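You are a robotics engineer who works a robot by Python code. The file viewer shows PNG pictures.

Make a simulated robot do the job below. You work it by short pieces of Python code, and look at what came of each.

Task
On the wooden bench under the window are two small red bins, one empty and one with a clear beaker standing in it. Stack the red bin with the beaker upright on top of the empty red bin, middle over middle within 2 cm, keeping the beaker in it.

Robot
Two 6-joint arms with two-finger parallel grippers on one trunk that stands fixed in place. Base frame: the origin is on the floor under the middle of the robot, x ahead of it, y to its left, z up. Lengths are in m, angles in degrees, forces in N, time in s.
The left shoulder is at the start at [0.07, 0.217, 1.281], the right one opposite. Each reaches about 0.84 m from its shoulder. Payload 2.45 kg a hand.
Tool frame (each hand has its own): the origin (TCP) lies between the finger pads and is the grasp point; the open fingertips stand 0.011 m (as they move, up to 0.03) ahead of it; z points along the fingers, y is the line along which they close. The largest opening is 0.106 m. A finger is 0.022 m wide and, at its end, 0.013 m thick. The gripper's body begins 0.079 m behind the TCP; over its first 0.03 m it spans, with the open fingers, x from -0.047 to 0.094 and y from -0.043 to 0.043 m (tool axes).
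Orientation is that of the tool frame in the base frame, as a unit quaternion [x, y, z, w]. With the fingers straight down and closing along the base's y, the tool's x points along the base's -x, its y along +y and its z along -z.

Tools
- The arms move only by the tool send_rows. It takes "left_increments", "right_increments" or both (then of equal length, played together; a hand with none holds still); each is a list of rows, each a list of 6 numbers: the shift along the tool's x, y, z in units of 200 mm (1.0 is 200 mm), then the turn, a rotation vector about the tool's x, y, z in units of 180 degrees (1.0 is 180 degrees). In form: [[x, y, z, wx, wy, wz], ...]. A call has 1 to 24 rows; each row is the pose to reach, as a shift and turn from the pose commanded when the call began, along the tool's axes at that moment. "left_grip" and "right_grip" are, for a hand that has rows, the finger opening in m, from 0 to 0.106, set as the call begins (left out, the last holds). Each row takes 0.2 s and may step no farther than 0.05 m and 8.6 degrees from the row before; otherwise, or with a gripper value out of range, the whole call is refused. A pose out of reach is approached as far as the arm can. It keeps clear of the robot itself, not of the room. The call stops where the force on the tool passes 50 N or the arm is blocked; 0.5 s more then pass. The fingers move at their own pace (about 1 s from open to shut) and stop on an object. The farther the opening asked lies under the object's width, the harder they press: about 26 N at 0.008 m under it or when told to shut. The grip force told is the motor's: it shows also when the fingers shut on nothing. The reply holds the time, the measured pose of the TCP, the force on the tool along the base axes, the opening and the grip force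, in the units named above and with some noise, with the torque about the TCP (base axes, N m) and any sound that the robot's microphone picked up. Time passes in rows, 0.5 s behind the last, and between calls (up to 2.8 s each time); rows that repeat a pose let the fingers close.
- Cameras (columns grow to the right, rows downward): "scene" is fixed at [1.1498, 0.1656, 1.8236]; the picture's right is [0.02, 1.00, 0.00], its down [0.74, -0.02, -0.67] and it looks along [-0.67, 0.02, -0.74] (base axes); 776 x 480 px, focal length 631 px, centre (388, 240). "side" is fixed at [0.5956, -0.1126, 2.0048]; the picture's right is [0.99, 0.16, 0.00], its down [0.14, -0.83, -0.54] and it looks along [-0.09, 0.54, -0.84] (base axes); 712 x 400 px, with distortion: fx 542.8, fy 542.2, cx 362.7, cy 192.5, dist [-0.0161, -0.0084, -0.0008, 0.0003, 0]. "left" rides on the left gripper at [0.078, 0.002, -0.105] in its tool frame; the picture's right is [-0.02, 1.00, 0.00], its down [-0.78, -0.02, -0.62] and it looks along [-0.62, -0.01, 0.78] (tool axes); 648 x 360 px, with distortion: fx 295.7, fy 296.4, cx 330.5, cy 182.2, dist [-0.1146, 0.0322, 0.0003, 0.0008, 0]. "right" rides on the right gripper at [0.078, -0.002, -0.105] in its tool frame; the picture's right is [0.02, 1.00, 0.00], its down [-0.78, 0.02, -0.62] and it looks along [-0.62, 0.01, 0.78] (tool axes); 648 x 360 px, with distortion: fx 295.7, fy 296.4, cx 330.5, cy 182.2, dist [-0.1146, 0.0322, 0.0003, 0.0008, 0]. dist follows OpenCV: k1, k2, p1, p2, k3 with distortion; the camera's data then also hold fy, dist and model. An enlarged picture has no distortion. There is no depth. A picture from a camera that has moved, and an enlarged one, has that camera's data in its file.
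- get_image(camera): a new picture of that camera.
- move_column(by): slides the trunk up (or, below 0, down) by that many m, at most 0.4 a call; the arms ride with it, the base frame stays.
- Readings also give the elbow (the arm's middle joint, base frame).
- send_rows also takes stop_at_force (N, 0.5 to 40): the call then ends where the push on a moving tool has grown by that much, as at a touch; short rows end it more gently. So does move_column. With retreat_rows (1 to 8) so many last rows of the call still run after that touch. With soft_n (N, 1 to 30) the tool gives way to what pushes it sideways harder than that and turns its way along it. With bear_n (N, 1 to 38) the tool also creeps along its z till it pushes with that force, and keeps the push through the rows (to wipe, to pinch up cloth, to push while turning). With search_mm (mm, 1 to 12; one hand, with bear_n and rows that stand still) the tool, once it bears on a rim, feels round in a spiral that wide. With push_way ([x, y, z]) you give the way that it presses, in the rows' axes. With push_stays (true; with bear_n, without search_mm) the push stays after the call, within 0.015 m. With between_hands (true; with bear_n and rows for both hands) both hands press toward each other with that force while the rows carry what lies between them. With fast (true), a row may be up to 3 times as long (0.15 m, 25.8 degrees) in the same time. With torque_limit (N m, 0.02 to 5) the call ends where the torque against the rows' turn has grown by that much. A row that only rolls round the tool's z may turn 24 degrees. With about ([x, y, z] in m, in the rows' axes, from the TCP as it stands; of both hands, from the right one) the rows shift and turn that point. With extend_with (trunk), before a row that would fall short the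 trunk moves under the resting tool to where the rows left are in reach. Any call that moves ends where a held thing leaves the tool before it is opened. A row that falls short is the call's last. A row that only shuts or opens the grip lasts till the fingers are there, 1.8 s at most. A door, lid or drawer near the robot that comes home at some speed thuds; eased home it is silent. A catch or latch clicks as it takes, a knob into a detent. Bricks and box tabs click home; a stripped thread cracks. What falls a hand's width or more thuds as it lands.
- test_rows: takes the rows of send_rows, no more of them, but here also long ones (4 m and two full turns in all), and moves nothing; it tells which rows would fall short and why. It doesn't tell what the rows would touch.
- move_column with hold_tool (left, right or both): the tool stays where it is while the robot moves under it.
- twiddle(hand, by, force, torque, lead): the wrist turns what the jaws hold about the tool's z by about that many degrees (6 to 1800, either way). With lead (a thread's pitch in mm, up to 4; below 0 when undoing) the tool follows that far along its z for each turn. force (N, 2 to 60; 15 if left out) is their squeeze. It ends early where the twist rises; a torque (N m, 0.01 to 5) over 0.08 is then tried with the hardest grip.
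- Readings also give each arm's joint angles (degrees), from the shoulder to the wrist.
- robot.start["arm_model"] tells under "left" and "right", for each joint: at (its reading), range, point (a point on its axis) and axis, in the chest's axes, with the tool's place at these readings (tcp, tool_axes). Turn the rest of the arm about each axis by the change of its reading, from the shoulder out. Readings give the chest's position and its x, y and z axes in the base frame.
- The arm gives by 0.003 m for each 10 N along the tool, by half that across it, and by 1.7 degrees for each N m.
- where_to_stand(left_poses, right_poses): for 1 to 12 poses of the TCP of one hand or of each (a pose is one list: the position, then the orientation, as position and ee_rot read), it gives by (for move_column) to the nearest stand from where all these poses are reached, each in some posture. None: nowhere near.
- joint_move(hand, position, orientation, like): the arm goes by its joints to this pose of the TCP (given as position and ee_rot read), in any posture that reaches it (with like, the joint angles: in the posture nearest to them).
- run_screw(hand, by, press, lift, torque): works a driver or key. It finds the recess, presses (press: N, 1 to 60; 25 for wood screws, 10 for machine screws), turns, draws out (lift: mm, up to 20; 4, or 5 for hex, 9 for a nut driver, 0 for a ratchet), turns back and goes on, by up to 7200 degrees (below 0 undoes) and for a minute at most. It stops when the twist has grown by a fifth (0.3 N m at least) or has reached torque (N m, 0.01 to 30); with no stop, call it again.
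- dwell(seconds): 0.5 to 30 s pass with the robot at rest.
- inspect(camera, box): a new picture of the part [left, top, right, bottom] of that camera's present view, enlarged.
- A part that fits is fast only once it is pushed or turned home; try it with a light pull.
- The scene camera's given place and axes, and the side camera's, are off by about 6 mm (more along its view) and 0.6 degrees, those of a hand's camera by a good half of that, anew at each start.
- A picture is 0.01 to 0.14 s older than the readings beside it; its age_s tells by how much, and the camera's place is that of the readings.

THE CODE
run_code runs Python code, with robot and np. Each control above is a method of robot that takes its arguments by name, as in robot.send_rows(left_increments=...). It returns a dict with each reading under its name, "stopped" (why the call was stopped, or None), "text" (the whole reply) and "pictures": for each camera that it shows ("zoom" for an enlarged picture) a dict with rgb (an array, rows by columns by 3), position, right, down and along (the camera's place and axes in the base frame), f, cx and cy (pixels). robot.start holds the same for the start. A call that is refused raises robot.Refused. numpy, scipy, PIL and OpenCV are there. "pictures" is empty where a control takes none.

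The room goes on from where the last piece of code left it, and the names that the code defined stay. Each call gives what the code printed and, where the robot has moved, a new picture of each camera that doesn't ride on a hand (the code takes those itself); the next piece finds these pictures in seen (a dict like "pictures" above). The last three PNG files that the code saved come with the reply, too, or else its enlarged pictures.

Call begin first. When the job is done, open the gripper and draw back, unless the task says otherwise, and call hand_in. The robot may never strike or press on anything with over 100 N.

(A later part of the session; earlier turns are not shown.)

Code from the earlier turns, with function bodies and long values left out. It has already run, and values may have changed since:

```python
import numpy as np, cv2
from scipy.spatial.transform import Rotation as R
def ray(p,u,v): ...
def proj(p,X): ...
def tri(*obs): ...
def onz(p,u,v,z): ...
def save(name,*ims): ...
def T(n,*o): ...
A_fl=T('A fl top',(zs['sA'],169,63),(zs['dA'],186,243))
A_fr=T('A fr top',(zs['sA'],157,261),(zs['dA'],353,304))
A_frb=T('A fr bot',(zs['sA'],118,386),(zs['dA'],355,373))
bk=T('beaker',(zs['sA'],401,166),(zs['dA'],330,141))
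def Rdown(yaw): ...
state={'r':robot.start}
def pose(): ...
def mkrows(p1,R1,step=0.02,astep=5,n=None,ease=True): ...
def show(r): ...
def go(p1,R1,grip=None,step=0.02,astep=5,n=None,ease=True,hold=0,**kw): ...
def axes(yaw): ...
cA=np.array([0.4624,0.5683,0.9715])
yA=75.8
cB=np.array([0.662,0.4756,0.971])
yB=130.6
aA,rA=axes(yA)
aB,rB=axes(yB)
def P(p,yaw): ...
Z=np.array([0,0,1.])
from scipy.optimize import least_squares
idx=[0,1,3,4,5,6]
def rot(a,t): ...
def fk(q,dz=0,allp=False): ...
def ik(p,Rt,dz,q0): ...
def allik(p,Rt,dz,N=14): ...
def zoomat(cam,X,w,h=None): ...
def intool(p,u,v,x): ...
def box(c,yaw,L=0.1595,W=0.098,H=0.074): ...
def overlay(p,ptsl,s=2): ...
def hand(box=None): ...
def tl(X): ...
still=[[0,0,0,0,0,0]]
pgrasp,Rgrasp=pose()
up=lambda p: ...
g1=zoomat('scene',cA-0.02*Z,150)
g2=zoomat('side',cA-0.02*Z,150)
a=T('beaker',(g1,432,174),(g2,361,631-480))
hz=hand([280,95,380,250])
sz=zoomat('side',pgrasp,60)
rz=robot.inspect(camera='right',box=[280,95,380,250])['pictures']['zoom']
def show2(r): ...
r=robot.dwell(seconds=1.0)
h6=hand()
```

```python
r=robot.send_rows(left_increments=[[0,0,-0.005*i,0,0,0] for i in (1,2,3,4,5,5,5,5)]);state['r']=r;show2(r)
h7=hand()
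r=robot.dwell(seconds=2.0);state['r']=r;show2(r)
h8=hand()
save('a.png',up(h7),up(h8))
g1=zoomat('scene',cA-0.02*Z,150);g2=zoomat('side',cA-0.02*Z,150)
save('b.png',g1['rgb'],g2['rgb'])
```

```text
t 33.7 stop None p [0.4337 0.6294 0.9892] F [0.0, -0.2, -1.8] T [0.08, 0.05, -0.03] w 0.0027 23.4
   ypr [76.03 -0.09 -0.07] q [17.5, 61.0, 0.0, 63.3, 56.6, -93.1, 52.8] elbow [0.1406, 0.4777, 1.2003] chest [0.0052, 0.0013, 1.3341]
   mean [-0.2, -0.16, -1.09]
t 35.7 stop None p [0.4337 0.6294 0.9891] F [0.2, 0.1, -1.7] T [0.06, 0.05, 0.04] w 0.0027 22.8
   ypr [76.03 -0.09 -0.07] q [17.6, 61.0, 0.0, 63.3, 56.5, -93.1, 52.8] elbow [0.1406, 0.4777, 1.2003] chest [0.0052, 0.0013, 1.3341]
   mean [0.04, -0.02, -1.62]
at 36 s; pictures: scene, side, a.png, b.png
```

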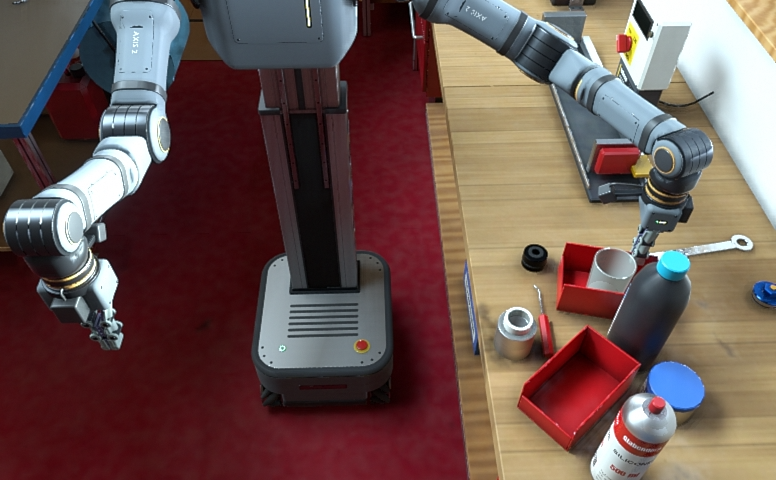

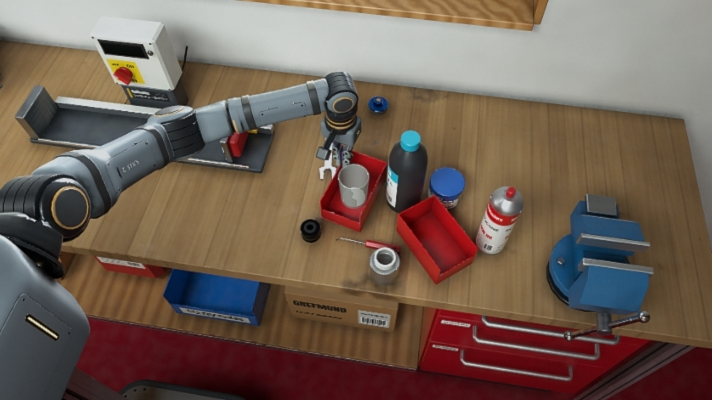

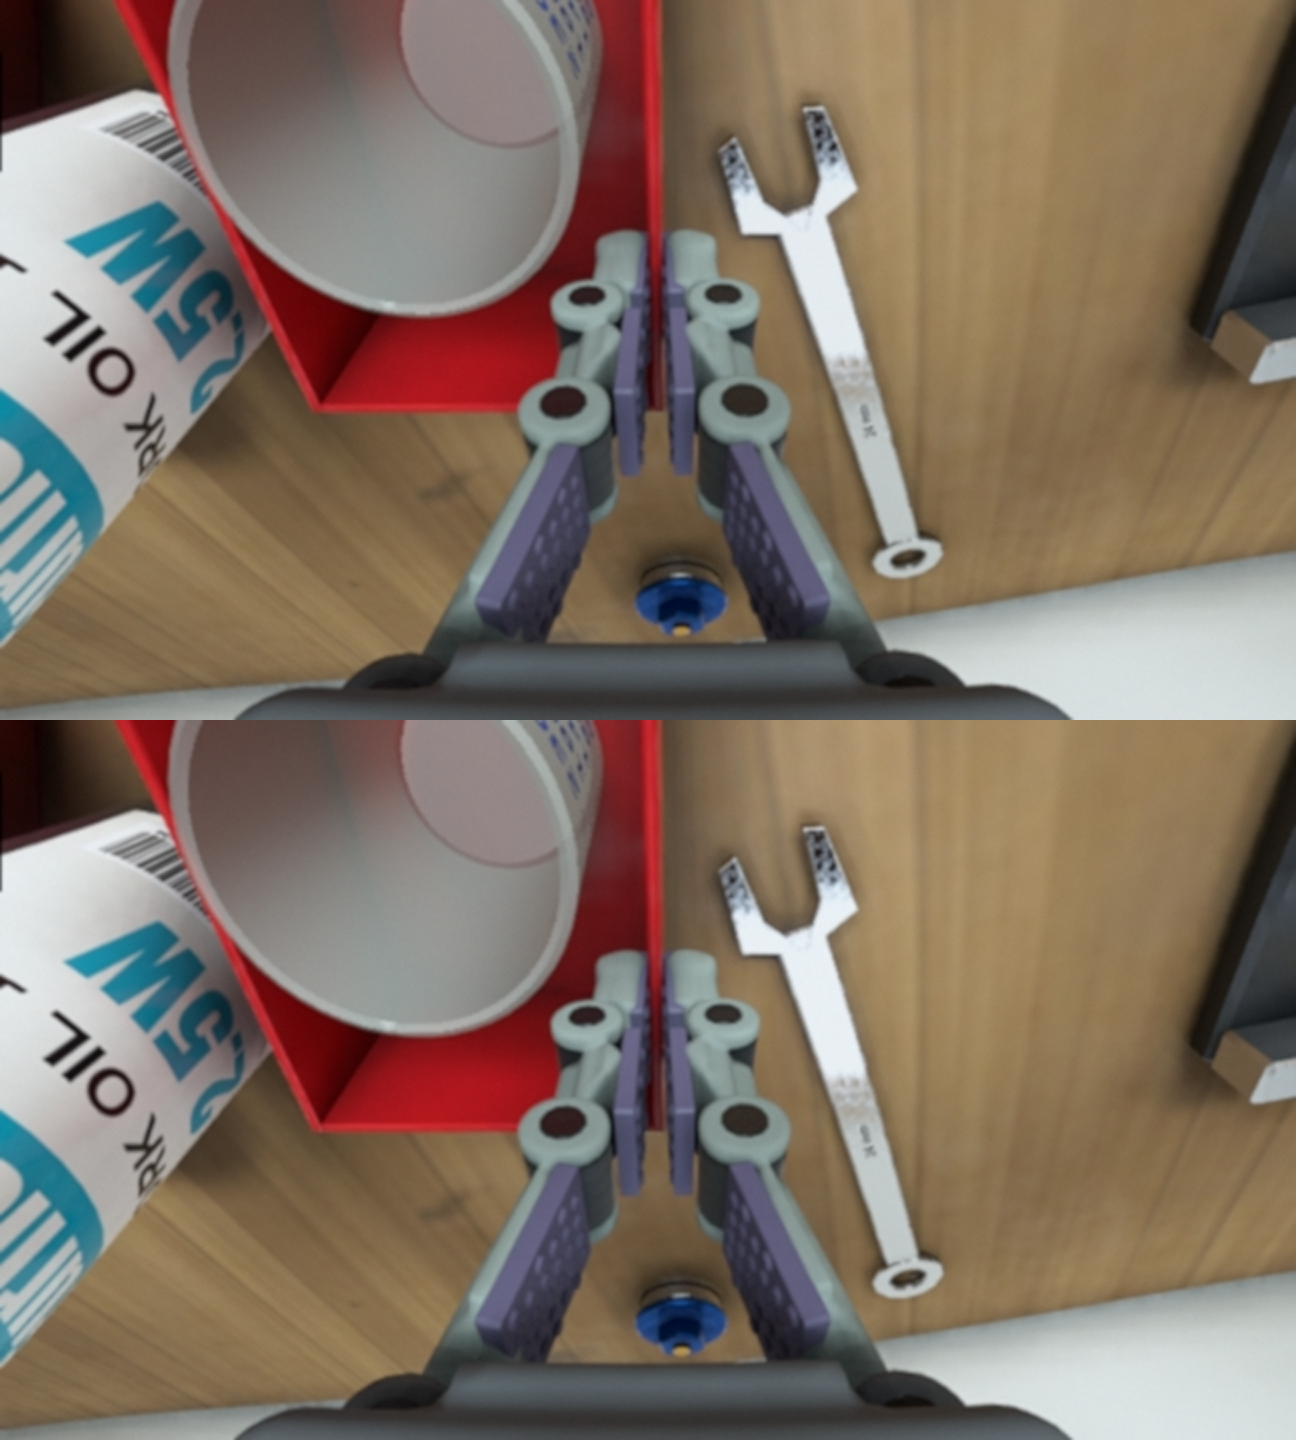

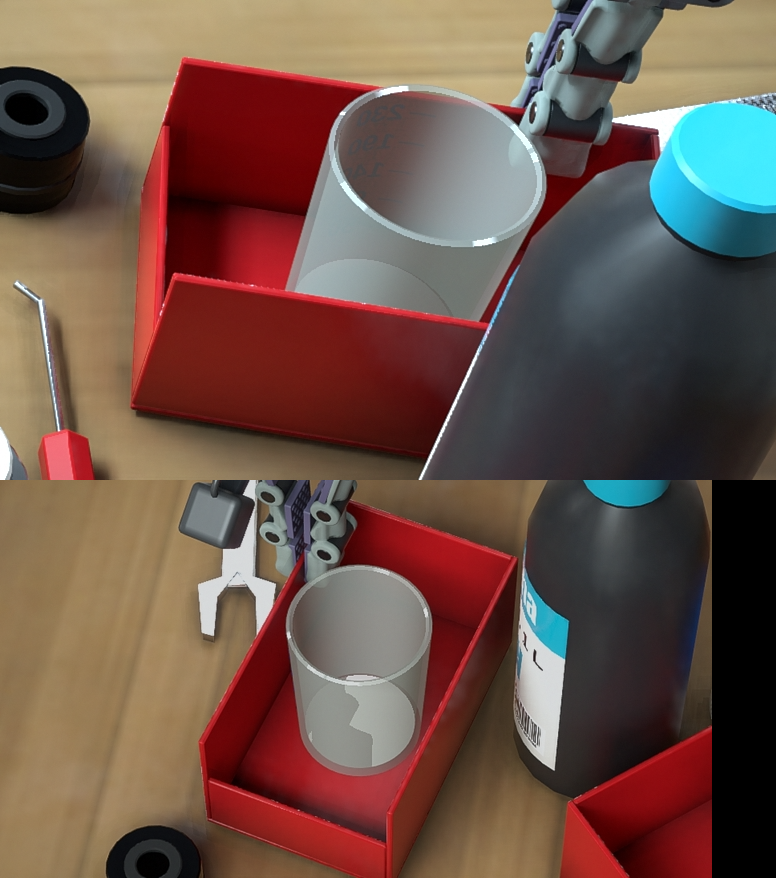

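```python
def corner(h,c=(160,205),s=14):
    # far back corner of the held bin in the hand picture: leftmost/lowest red pixels
    im=h['rgb'].astype(int);red=(im[...,0]-im[...,1]>90)
    col=red[170:240,200:240].mean(1);ys=170+np.where(col>0.5)[0].max()
    row=red[180:186,120:200].mean(0);xs=120+np.where(row>0.5)[0].min()
    row2=red[5:10,20:120].mean(0);xs2=20+np.where(row2>0.5)[0].min()
    return int(ys),int(xs),int(xs2)
print(corner(h8))
p0,R0=pose()
r=go(p0+0.01*Z,Rdown(yA),n=8,hold=3);print(r.get('left_mean force'),corner(hand()))
r=go(p0+0.01*Z-0.015*rA-0.01*aA,Rdown(yA+3),n=6,hold=3);print(r.get('left_mean force'),corner(hand()))
r=go(p0+0.01*Z-0.008*rA,Rdown(yA),n=6,hold=3);print(r.get('left_mean force'),corner(hand()))
r=robot.dwell(seconds=4.0);state['r']=r;show2(r)
h9=hand();print(corner(h9))
save('a.png',up(h9))
```

```text
(205, 146, 61)
t 38.1 stop None p [0.434  0.6272 0.9989] F [-0.4, -0.1, -0.9] T [0.08, 0.04, 0.01] w 0.0027 23.0
   ypr [76.03 -0.09 -0.07] q [17.7, 61.9, 0.0, 64.5, 57.3, -94.2, 53.6] elbow [0.1405, 0.48, 1.2052] chest [0.0052, 0.0013, 1.3341]
[0.14, -0.08, -1.48] (205, 146, 61)
t 39.9 stop None p [0.4173 0.6243 0.9992] F [-0.3, -0.1, -1.3] T [0.05, 0.05, -0.01] w 0.0027 23.1
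   ypr [78.72  0.03  0.32] q [9.5, 67.3, 0.0, 69.3, 65.3, -91.2, 59.6] elbow [0.117, 0.4921, 1.2221] chest [0.0052, 0.0013, 1.3341]
[-0.29, -0.03, -1.34] (205, 146, 61)
t 41.8 stop None p [0.427  0.6305 0.9999] F [-0.2, 0.2, -0.8] T [0.1, 0.05, -0.01] w 0.0027 23.6
   ypr [75.62 -0.22 -0.46] q [14.2, 64.6, 0.0, 66.0, 61.3, -92.5, 54.0] elbow [0.1305, 0.4839, 1.2114] chest [0.0052, 0.0013, 1.3341]
[-0.09, -0.41, -1.36] (205, 146, 61)
t 45.8 stop None p [0.4269 0.6305 0.9999] F [0.0, -1.0, -1.6] T [0.06, 0.05, -0.03] w 0.0027 22.4
   ypr [75.62 -0.22 -0.46] q [14.2, 64.6, 0.0, 66.0, 61.3, -92.5, 54.1] elbow [0.1305, 0.4839, 1.2114] chest [0.0052, 0.0013, 1.3341]
   mean [0.03, 0.03, -1.58]
(205, 146, 61)
at 46 s; pictures: scene, side, a.png
```

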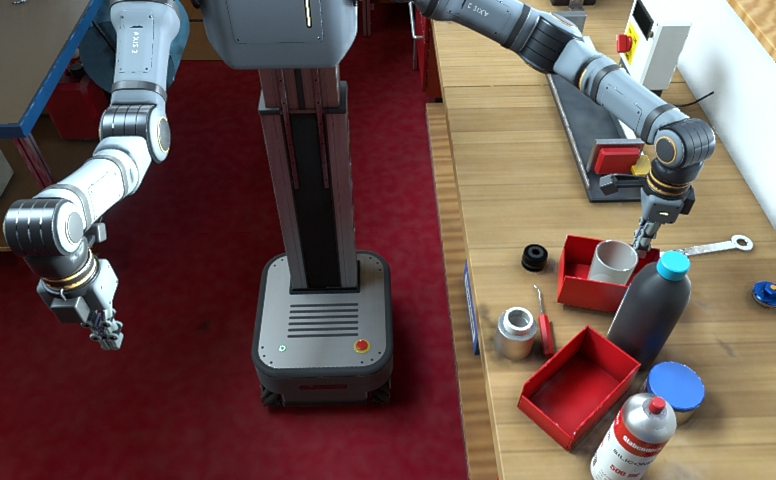

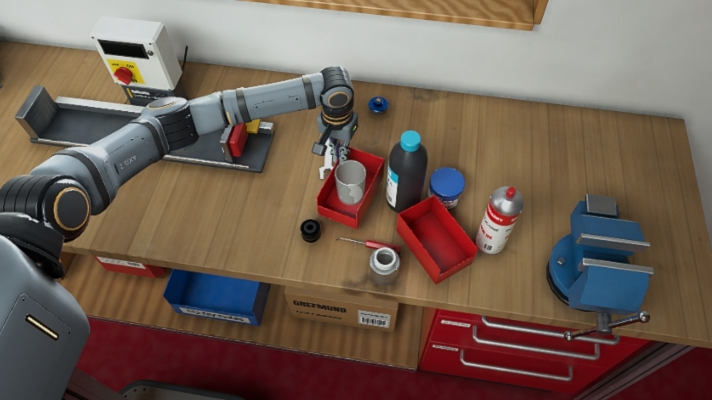

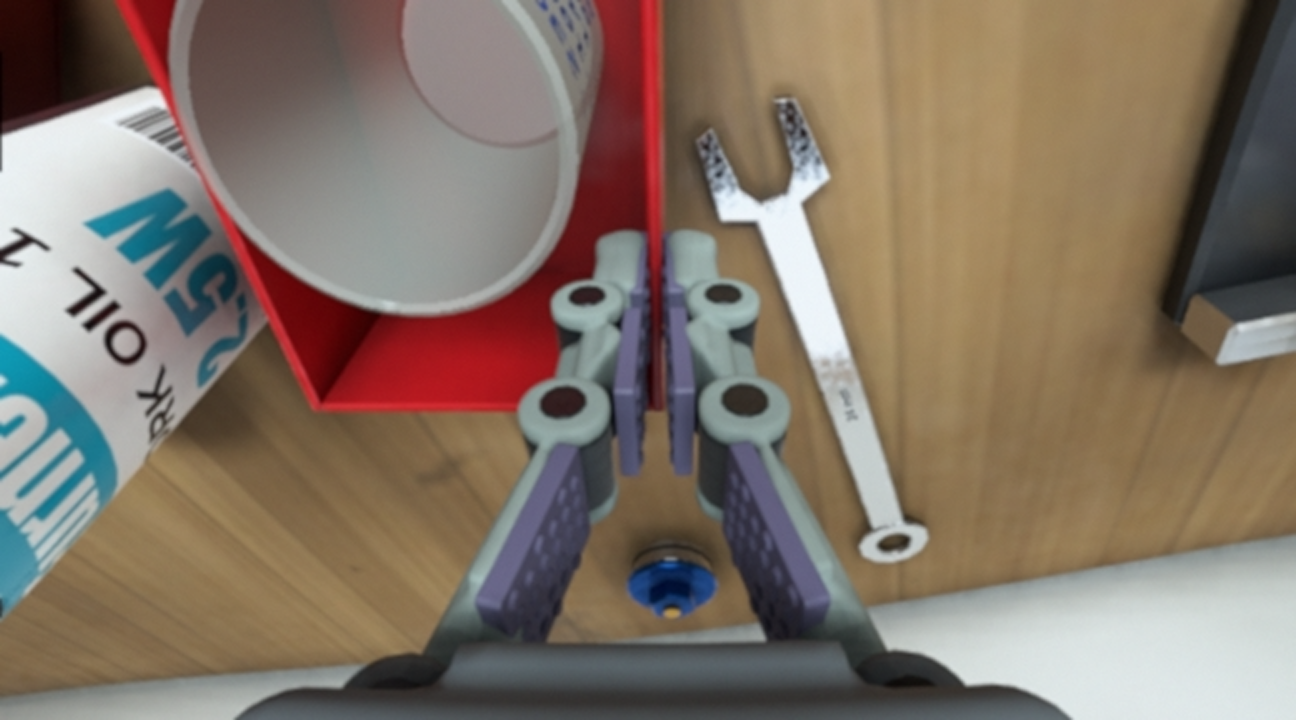

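```python
off=np.array([0.007,-0.002,0])
bottle=np.array([0.579,0.587,0])+off;spray=np.array([0.7875,0.505,0])+off
def tcp_for(c,yaw,z):
    a,r=axes(yaw);p=np.array([c[0],c[1],0])+0.051*a-0.0475*r;p[2]=z;return p
def clear(p,yaw,o,rad):
    a,r=axes(yaw);c=p-0.051*a+0.0475*r;d=o-c
    return np.hypot(max(abs(d@a)-0.08,0),max(abs(d@r)-0.049,0))-rad
zt=1.085
p0,R0=pose()
W=[(np.r_[p0[:2],zt],yA),(tcp_for((0.475,0.475),92,zt),92),(tcp_for((0.565,0.425),122,zt),122),(tcp_for((cB+off)[:2]-0.006*aB[:2],yB,zt),yB)]
for dz in(0.05,0.10):
    q=np.array(state['r']['left_joint angles'])[idx];print('dz',dz)
    for (a,ya),(b,yb) in zip(W[:-1],W[1:]):
        for s in(0,.25,.5,.75,1):
            p=a+(b-a)*s;y=ya+(yb-ya)*s;q,e=ik(p,Rdown(y),dz,q)
            print('  ',p,round(y),q.round(0),round(e,4),'bottle',round(clear(p,y,bottle,0.042),3),'spray',round(clear(p,y,spray,0.034),3))
```

```text
dz 0.05
   [0.4269 0.6305 1.085 ] 76 [  23.   68.   68.   61. -104.   55.] 0.0 bottle 0.027 spray 0.257
   [0.4266 0.604  1.085 ] 80 [  17.   71.   75.   68. -102.   66.] 0.0 bottle 0.022 spray 0.249
   [0.4263 0.5774 1.085 ] 84 [ 12.  74.  82.  73. -99.  76.] 0.0 bottle 0.019 spray 0.243
   [0.426  0.5509 1.085 ] 88 [  7.  77.  87.  77. -97.  85.] 0.0 bottle 0.021 spray 0.239
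   [0.4257 0.5243 1.085 ] 92 [  5.  79.  93.  79. -95.  94.] 0.0 bottle 0.029 spray 0.237
   [0.4257 0.5243 1.085 ] 92 [  5.  79.  93.  79. -95.  94.] 0.0 bottle 0.029 spray 0.237
   [0.4437 0.504  1.085 ] 100 [  16.   66.   92.   66. -107.  102.] 0.0 bottle 0.021 spray 0.215
   [0.4617 0.4837 1.085 ] 107 [  22.   57.   91.   57. -113.  108.] 0.0 bottle 0.019 spray 0.193
   [0.4797 0.4634 1.085 ] 114 [  25.   51.   91.   52. -115.  116.] 0.0036 bottle 0.021 spray 0.172
   [0.4977 0.4431 1.085 ] 122 [  27.   47.   92.   48. -115.  124.] 0.0094 bottle 0.028 spray 0.153
   [0.4977 0.4431 1.085 ] 122 [  27.   47.   92.   48. -115.  124.] 0.0094 bottle 0.028 spray 0.153
   [0.5242 0.4515 1.085 ] 124 [  34.   41.   84.   40. -115.  120.] 0.0109 bottle 0.013 spray 0.122
   [0.5507 0.46   1.085 ] 126 [  42.   36.   73.   31. -115.  116.] 0.008 bottle 0.009 spray 0.091
   [0.5772 0.4684 1.085 ] 128 [  52.   31.   60.   21. -114.  112.] 0.0 bottle 0.015 spray 0.061
   [0.6036 0.4769 1.085 ] 131 [  61.   28.   45.   14. -108.  110.] 0.0 bottle 0.023 spray 0.031
dz 0.1
   [0.4269 0.6305 1.085 ] 76 [ 19.  65.  66.  60. -98.  54.] 0.0 bottle 0.027 spray 0.257
   [0.4266 0.604  1.085 ] 80 [ 13.  68.  73.  65. -97.  64.] 0.0 bottle 0.022 spray 0.249
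   [0.4263 0.5774 1.085 ] 84 [  8.  70.  80.  69. -95.  74.] 0.0 bottle 0.019 spray 0.243
   [0.426  0.5509 1.085 ] 88 [  5.  72.  86.  72. -94.  84.] 0.0 bottle 0.021 spray 0.239
   [0.4257 0.5243 1.085 ] 92 [  3.  73.  91.  73. -93.  93.] 0.0 bottle 0.029 spray 0.237
   [0.4257 0.5243 1.085 ] 92 [  3.  73.  91.  73. -93.  93.] 0.0 bottle 0.029 spray 0.237
   [0.4437 0.504  1.085 ] 100 [  11.   62.   91.   63. -101.  100.] 0.0 bottle 0.021 spray 0.215
   [0.4617 0.4837 1.085 ] 107 [  17.   54.   90.   54. -107.  107.] 0.0 bottle 0.019 spray 0.193
   [0.4797 0.4634 1.085 ] 114 [  22.   47.   89.   47. -111.  113.] 0.0 bottle 0.021 spray 0.172
   [0.4977 0.4431 1.085 ] 122 [  26.   41.   87.   40. -114.  120.] 0.0 bottle 0.028 spray 0.153
   [0.4977 0.4431 1.085 ] 122 [  26.   41.   87.   40. -114.  120.] 0.0 bottle 0.028 spray 0.153
   [0.5242 0.4515 1.085 ] 124 [  33.   37.   78.   33. -113.  117.] 0.0 bottle 0.013 spray 0.122
   [0.5507 0.46   1.085 ] 126 [  40.   33.   69.   27. -111.  114.] 0.0 bottle 0.009 spray 0.091
   [0.5772 0.4684 1.085 ] 128 [  47.   30.   57.   21. -108.  112.] 0.0 bottle 0.015 spray 0.061
   [0.6036 0.4769 1.085 ] 131 [  57.   28.   42.   15. -102.  110.] 0.0 bottle 0.023 spray 0.031
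at 46 s; pictures: none, as the robot has not moved
```

```python
W=[(np.r_[p0[:2]-0.008*rA[:2],zt],yA),(tcp_for((0.462,0.472),92,zt),92),(tcp_for((0.555,0.415),120,zt),120),(tcp_for((0.645,0.437),yB,zt),yB),(tcp_for((cB+off)[:2]-0.004*aB[:2],yB,zt),yB)]
q=np.array(state['r']['left_joint angles'])[idx]
for (a,ya),(b,yb) in zip(W[:-1],W[1:]):
    for s in(.25,.5,.75,1):
        p=a+(b-a)*s;y=ya+(yb-ya)*s;q,e=ik(p,Rdown(y),0.12,q)
        print('  ',p,round(y),q.round(0),round(e,4),'bottle',round(clear(p,y,bottle,0.042),3),'spray',round(clear(p,y,spray,0.034),3))
r=go(np.r_[W[0][0][:2],zt-0.07],Rdown(yA),n=8,hold=1)
r=robot.move_column(by=0.07);state['r']=r;show(r);print(corner(hand()))
print(robot.test_rows(left_increments=mkrows(W[1][0],Rdown(W[1][1]),n=20))['text'])
r=go(W[1][0],Rdown(W[1][1]),n=20,hold=2);h=hand();print(r.get('left_mean force'),corner(h))
save('a.png',up(h))
```

```text
[0.4175 0.6047 1.085 ] 80 [  8.  69.  74.  68. -92.  65.] 0.0 bottle 0.031 spray 0.258
   [0.4159 0.5769 1.085 ] 84 [  2.  73.  81.  73. -89.  75.] 0.0 bottle 0.03 spray 0.254
   [0.4143 0.5491 1.085 ] 88 [ -3.  77.  87.  77. -86.  85.] 0.0 bottle 0.033 spray 0.251
   [0.4127 0.5213 1.085 ] 92 [ -7.  79.  93.  79. -84.  95.] 0.0 bottle 0.042 spray 0.25
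   [0.4317 0.4998 1.085 ] 99 [  5.  66.  93.  66. -96. 102.] 0.0 bottle 0.034 spray 0.228
   [0.4506 0.4784 1.085 ] 106 [  12.   56.   92.   57. -103.  108.] 0.0 bottle 0.031 spray 0.207
   [0.4695 0.4569 1.085 ] 113 [  17.   48.   91.   48. -108.  114.] 0.0 bottle 0.033 spray 0.187
   [0.4884 0.4354 1.085 ] 120 [  22.   41.   89.   41. -111.  119.] 0.0 bottle 0.039 spray 0.168
   [0.5102 0.4378 1.085 ] 123 [  27.   37.   83.   35. -112.  118.] 0.0 bottle 0.029 spray 0.144
   [0.5321 0.4401 1.085 ] 125 [  33.   34.   77.   30. -111.  117.] 0.0 bottle 0.024 spray 0.12
   [0.5539 0.4425 1.085 ] 128 [  38.   31.   69.   25. -110.  117.] 0.0 bottle 0.024 spray 0.096
   [0.5757 0.4448 1.085 ] 131 [  44.   28.   61.   21. -107.  117.] 0.0 bottle 0.029 spray 0.073
   [0.5824 0.4532 1.085 ] 131 [  46.   28.   57.   20. -106.  115.] 0.0 bottle 0.027 spray 0.063
   [0.589  0.4616 1.085 ] 131 [  49.   28.   52.   19. -104.  113.] 0.0 bottle 0.025 spray 0.052
   [0.5957 0.47   1.085 ] 131 [  52.   28.   47.   17. -102.  111.] 0.0 bottle 0.023 spray 0.042
   [0.6023 0.4784 1.085 ] 131 [ 56.  28.  41.  15. -99. 110.] 0.0 bottle 0.021 spray 0.031
t 47.7 stop None p [0.4189 0.6335 1.0148] F [-0.1, -0.1, -1.4] T [0.1, 0.06, 0.03] w 0.0027 23.6
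   ypr [75.78  0.41  0.03] q [12.3, 67.7, 0.0, 67.4, 65.0, -93.2, 54.8] elbow [0.1235, 0.4928, 1.2279] chest [0.0052, 0.0013, 1.3341]
t 49.2 stop None p [0.4173 0.6333 1.0848] F [0.8, 0.5, -1.5] T [0.07, 0.06, 0.0] w 0.0027 23.2
   ypr [75.78  0.41  0.03] q [12.1, 67.9, 0.0, 67.4, 65.3, -93.1, 54.8] elbow [0.1214, 0.4906, 1.2943] chest [0.0052, 0.0027, 1.4032]
(205, 146, 20)
every row is in reach
t 54.3 stop None p [0.414  0.5226 1.0854] F [0.8, 0.2, -1.9] T [0.08, 0.04, -0.01] w 0.0027 23.2
   ypr [92.11 -0.08 -0.08] q [-11.8, 84.8, 0.0, 94.0, 83.8, -78.4, 96.1] elbow [0.0944, 0.5109, 1.3633] chest [0.0051, 0.0024, 1.4031]
[0.07, 0.16, -1.61] (205, 147, 20)
at 54 s; pictures: scene, side, a.png
```

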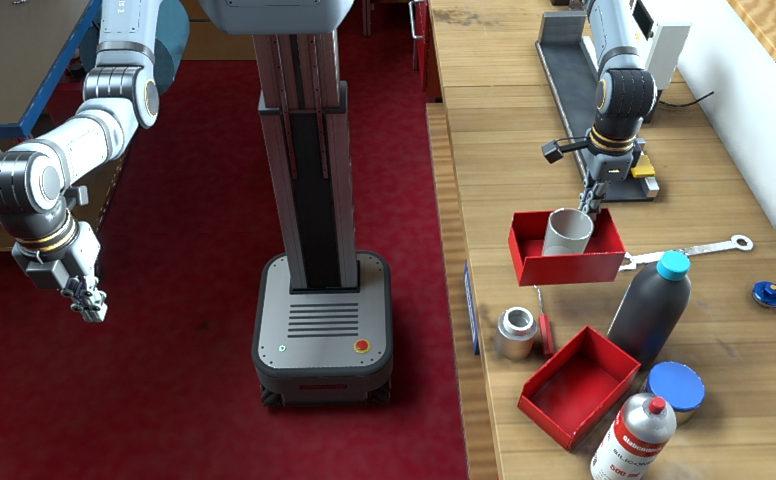

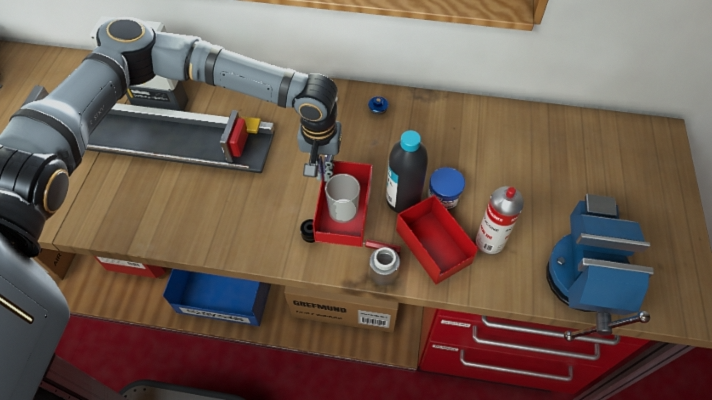

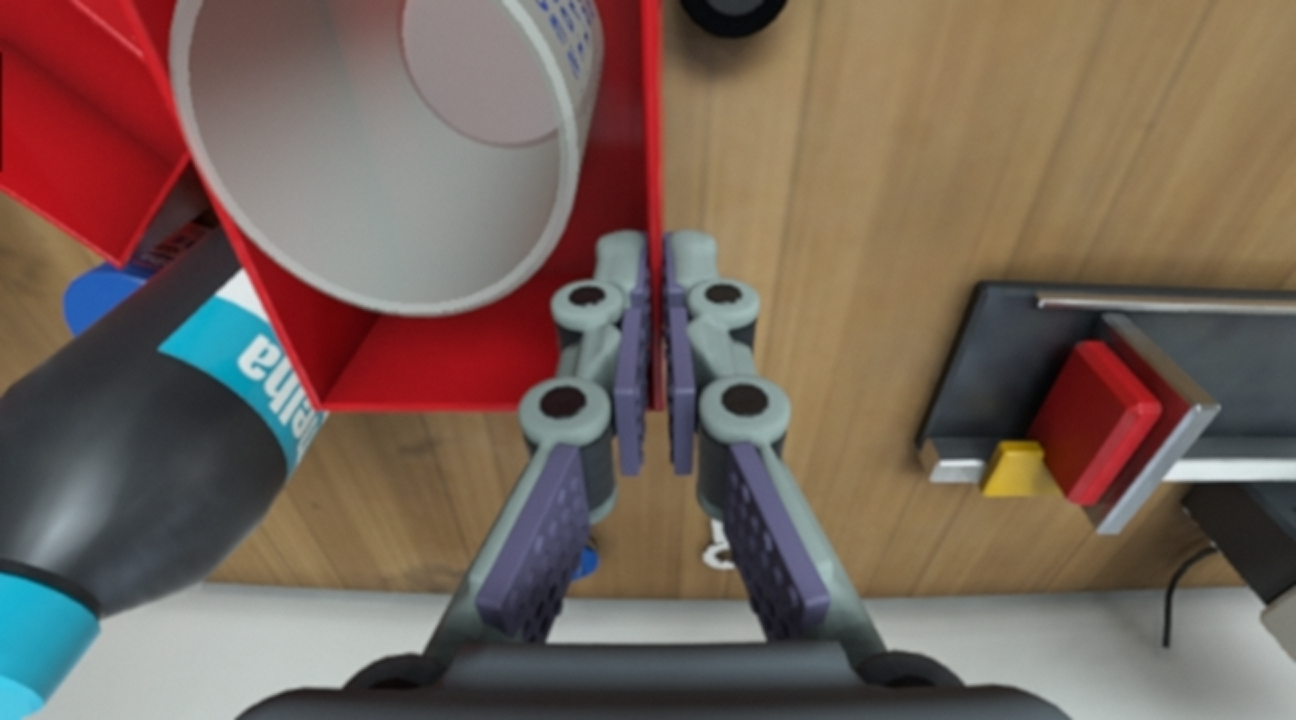

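```python
p0,R0=pose();a_,r_=axes(92)
cH=p0-0.051*a_+0.0475*r_-off-0.045*Z
sH=zoomat('scene',cH,150);dH=zoomat('side',cH,180)
save('a.png',up(sH));save('b.png',up(dH))
sB=zoomat('scene',cB-0.035*Z,215);dB=zoomat('side',cB-0.035*Z,170)
save('c.png',up(sB),up(dB))
pH,RH=pose()
```

```text
at 54 s; pictures: a.png, b.png, c.png
```

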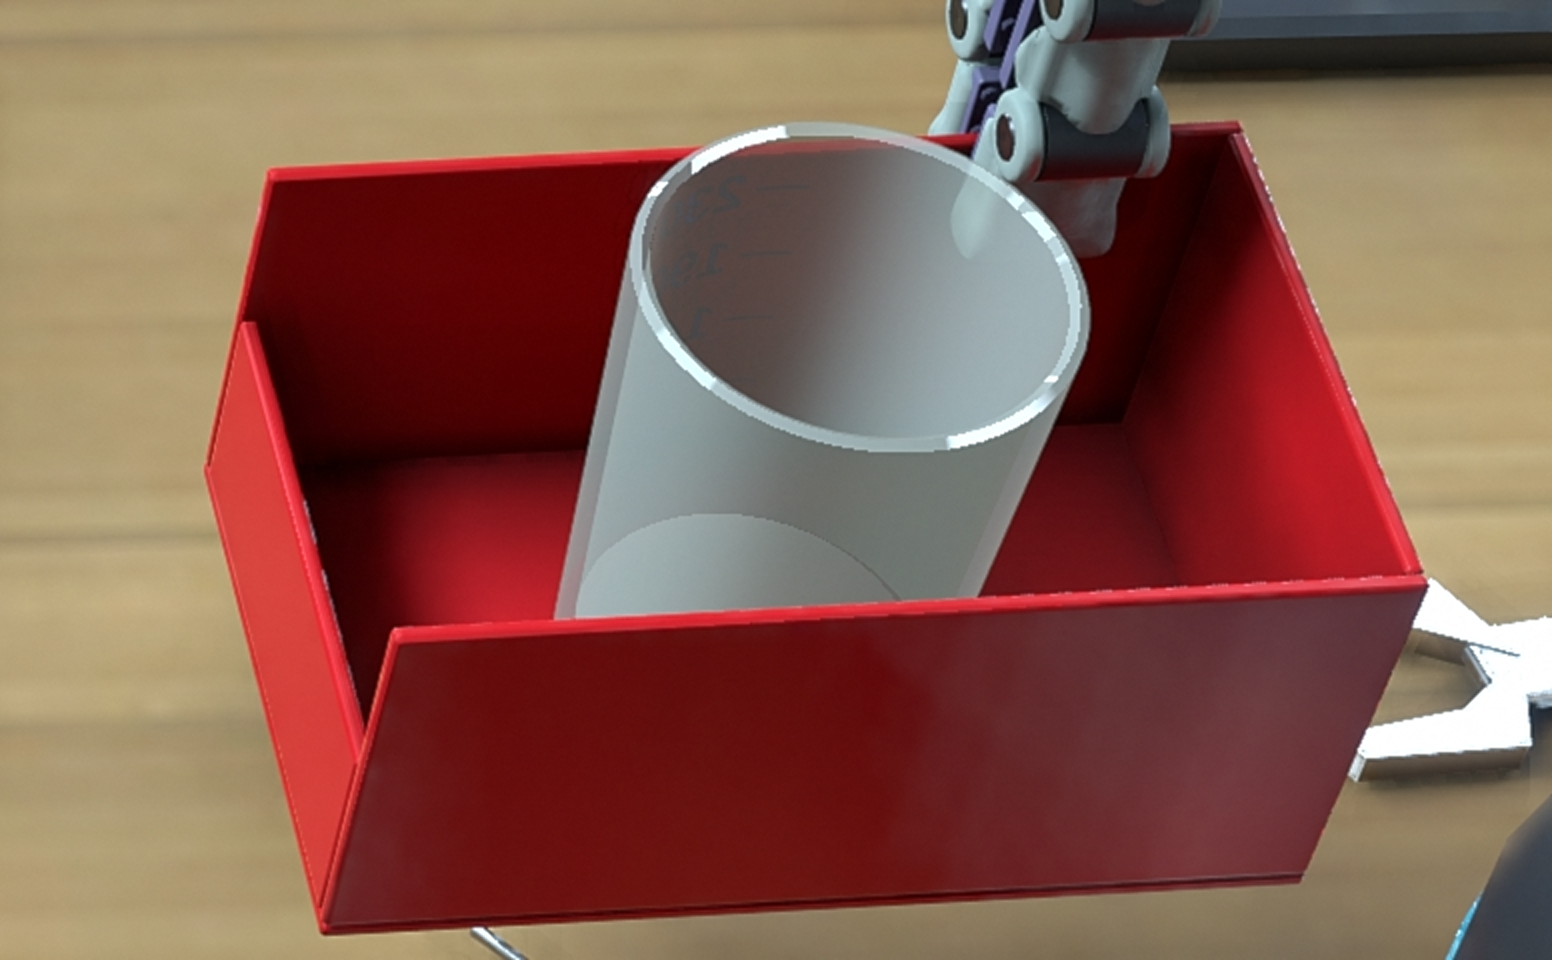

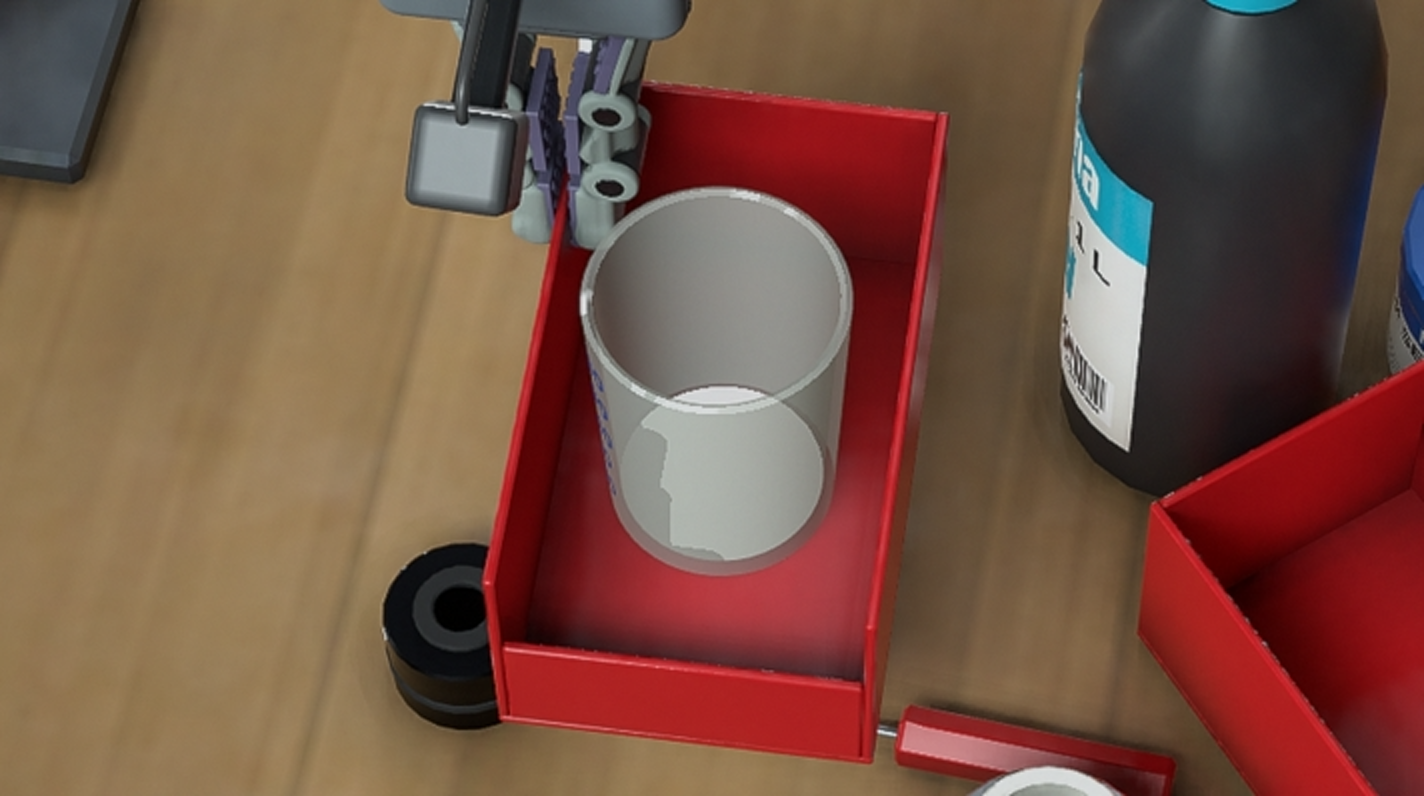

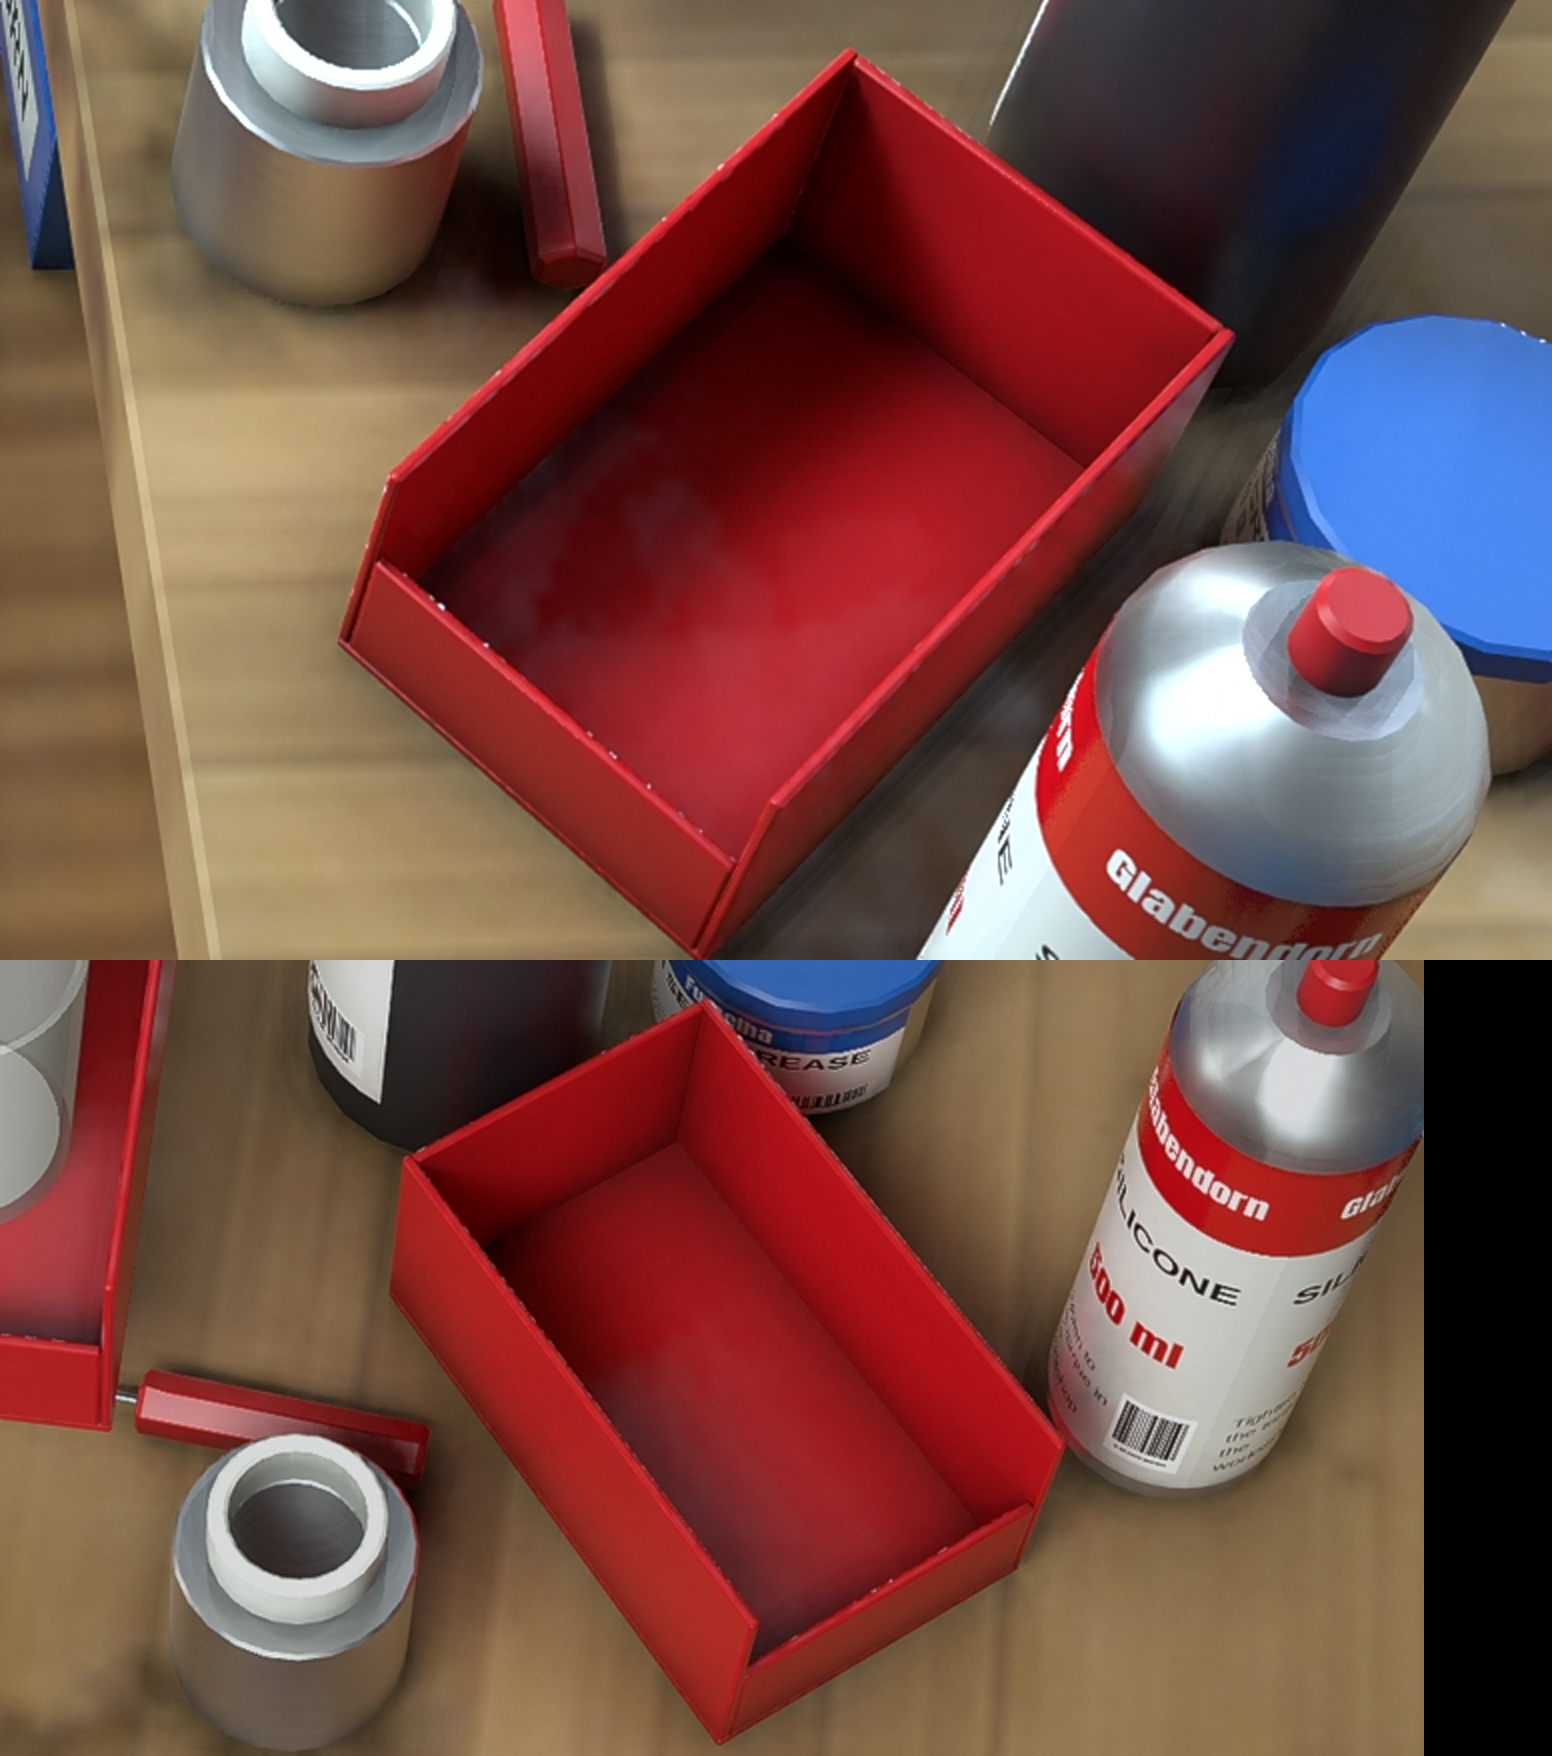

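```python
def box6(x,dims):
    L,Wd,H=dims
    loc=np.array([[L/2*i,-Wd/2*j,0] for i,j in((-1,-1),(1,-1),(1,1),(-1,1))]);loc=np.r_[loc,loc-H*Z]
    return R.from_euler('ZYX',x[3:6],degrees=True).apply(loc)+x[:3]
def fit(obs,x0,dims=None,level=False,s=2):
    def f(x):
        xx=x.copy()
        if level:xx[4:6]=0
        b=box6(xx,dims if dims is not None else x[6:9])
        return np.r_[np.concatenate([proj(p,b[i])[0]-np.array([u,v])/s for p,i,u,v in obs]),1e-3*x[4:6]]
    x0=np.array(x0,float)
    if dims is None:x0=np.r_[x0,0.16,0.098,0.075]
    o=least_squares(f,x0);print(o.x,'rms px',np.sqrt(np.mean(o.fun**2)).round(2));return o.x
oH=[(sH,0,268,168),(sH,1,1243,121),(sH,2,1428,587),(sH,3,391,641),(sH,4,204,475),(sH,7,323,936),(sH,6,1301,883),(dH,0,483,582),(dH,2,949,113),(dH,3,877,629),(dH,4,499,722),(dH,7,872,763)]
xH=fit(oH,[0.46,0.47,1.07,92,0,0])
oB=[(sB,1,850,47),(sB,2,1236,335),(sB,0,387,476),(sB,3,779,808),(sB,4,339,644)]+[(dB,i,u,v-960) for i,u,v in((1,403,1158),(2,707,997),(3,1064,1442),(0,750,1630),(4,720,1746),(7,1017,1568),(5,390,1298))]
xB=fit(oB,[*cB,yB,0,0])
print('TCP',pH)
for k in(2,3):
    print(robot.test_rows(left_increments=mkrows(W[k][0],Rdown(W[k][1]),n=20))['text'])
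    r=go(W[k][0],Rdown(W[k][1]),n=22 if k==2 else 18,hold=2);h=hand();print(r.get('left_mean force'),corner(h))
    if r['stopped']:break
save('a.png',up(h))
```

```text
[ 0.4588  0.4761  1.0703 92.1277 -0.4698  0.881   0.1601  0.0993  0.0749] rms px 0.73
[  0.6621   0.4758   0.9702 130.5842  -0.2139  -0.3965   0.1598   0.0997
   0.0754] rms px 0.75
TCP [0.414  0.5226 1.0854]
every row is in reach
t 60.2 stop None p [0.4866 0.4341 1.0843] F [-0.2, 1.2, -1.7] T [0.01, 0.12, -0.01] w 0.0027 23.4
   ypr [119.84  -0.16  -0.04] q [20.2, 42.5, 0.0, 91.3, 42.7, -110.9, 120.7] elbow [0.1749, 0.4173, 1.2066] chest [0.0045, 0.0019, 1.4038]
[-0.07, -0.1, -1.48] (202, 146, 20)
every row is in reach
t 64.2 stop None p [0.5763 0.4455 1.083 ] F [-0.2, 0.7, -2.3] T [-0.01, 0.12, 0.02] w 0.0027 23.1
   ypr [130.46   0.1   -0.05] q [42.3, 28.9, 0.0, 63.1, 22.2, -107.6, 117.3] elbow [0.2657, 0.3614, 1.2273] chest [0.006, 0.0015, 1.4031]
[0.16, -0.49, -1.6] (202, 147, 61)
at 64 s; pictures: scene, side, a.png
```

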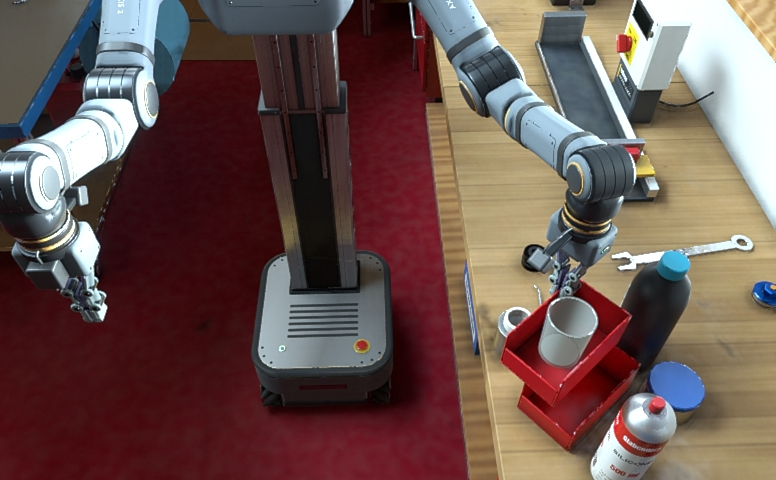

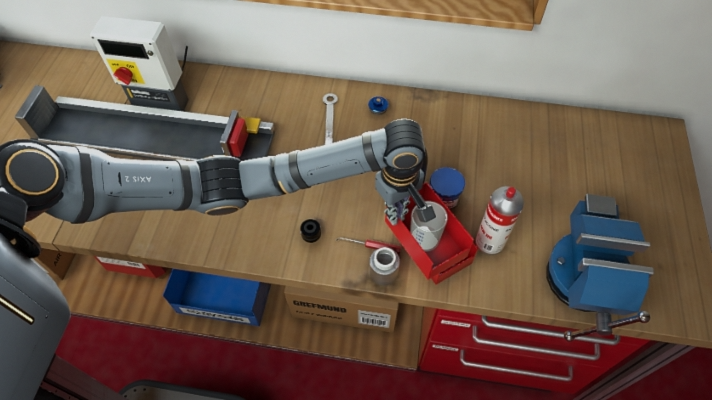

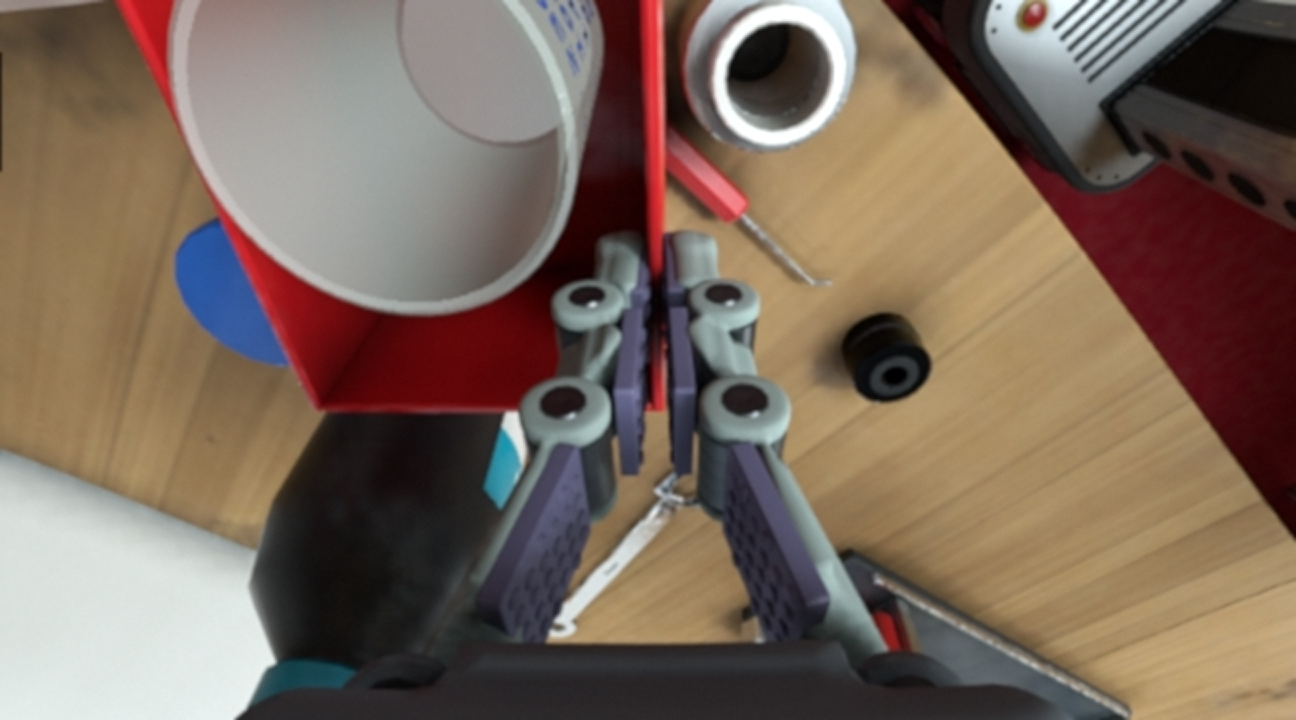

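```python
a_,r_=axes(92.11);d=xH[:3]+off-pH;loc=np.array([d@a_,d@r_,d[2]]);print(loc)
aB,rB=axes(xB[3])
pT=xB[:3]+off+0.075*Z-(loc[0]*aB+loc[1]*rB+loc[2]*Z);print(pT)
p1=pT+0.022*Z-0.002*aB
print(robot.test_rows(left_increments=mkrows(p1,Rdown(yB),n=14))['text'])
r=go(p1,Rdown(yB),n=14,hold=1)
r=go(p1-0.012*Z,Rdown(yB),n=6,hold=3,stop_at_force=3)
def look():
    global s1,d1,h
    s1=zoomat('scene',cB+0.01*Z,280);d1=zoomat('side',cB+0.01*Z,220);h=hand()
    save('a.png',up(s1));save('b.png',up(d1));save('c.png',up(h))
look()
```

```text
[-0.0504  0.0499 -0.0151]
[0.5984 0.4796 1.0603]
every row is in reach
t 67.3 stop None p [0.5997 0.4789 1.0844] F [-0.3, -0.2, -1.5] T [-0.04, 0.09, 0.01] w 0.0027 23.5
   ypr [130.97  -0.36   0.04] q [52.8, 28.5, 0.0, 45.5, 16.9, -101.2, 111.0] elbow [0.2966, 0.3605, 1.2669] chest [0.0062, 0.0017, 1.4031]
t 69.3 stop None p [0.5999 0.4792 1.0694] F [0.0, 0.0, -1.5] T [0.02, 0.1, -0.04] w 0.0027 22.8
   ypr [130.46  -0.15  -0.06] q [51.7, 28.3, 0.0, 44.9, 17.3, -99.3, 110.6] elbow [0.296, 0.3595, 1.2605] chest [0.0062, 0.0016, 1.4031]
at 69 s; pictures: scene, side, a.png, b.png, c.png
```

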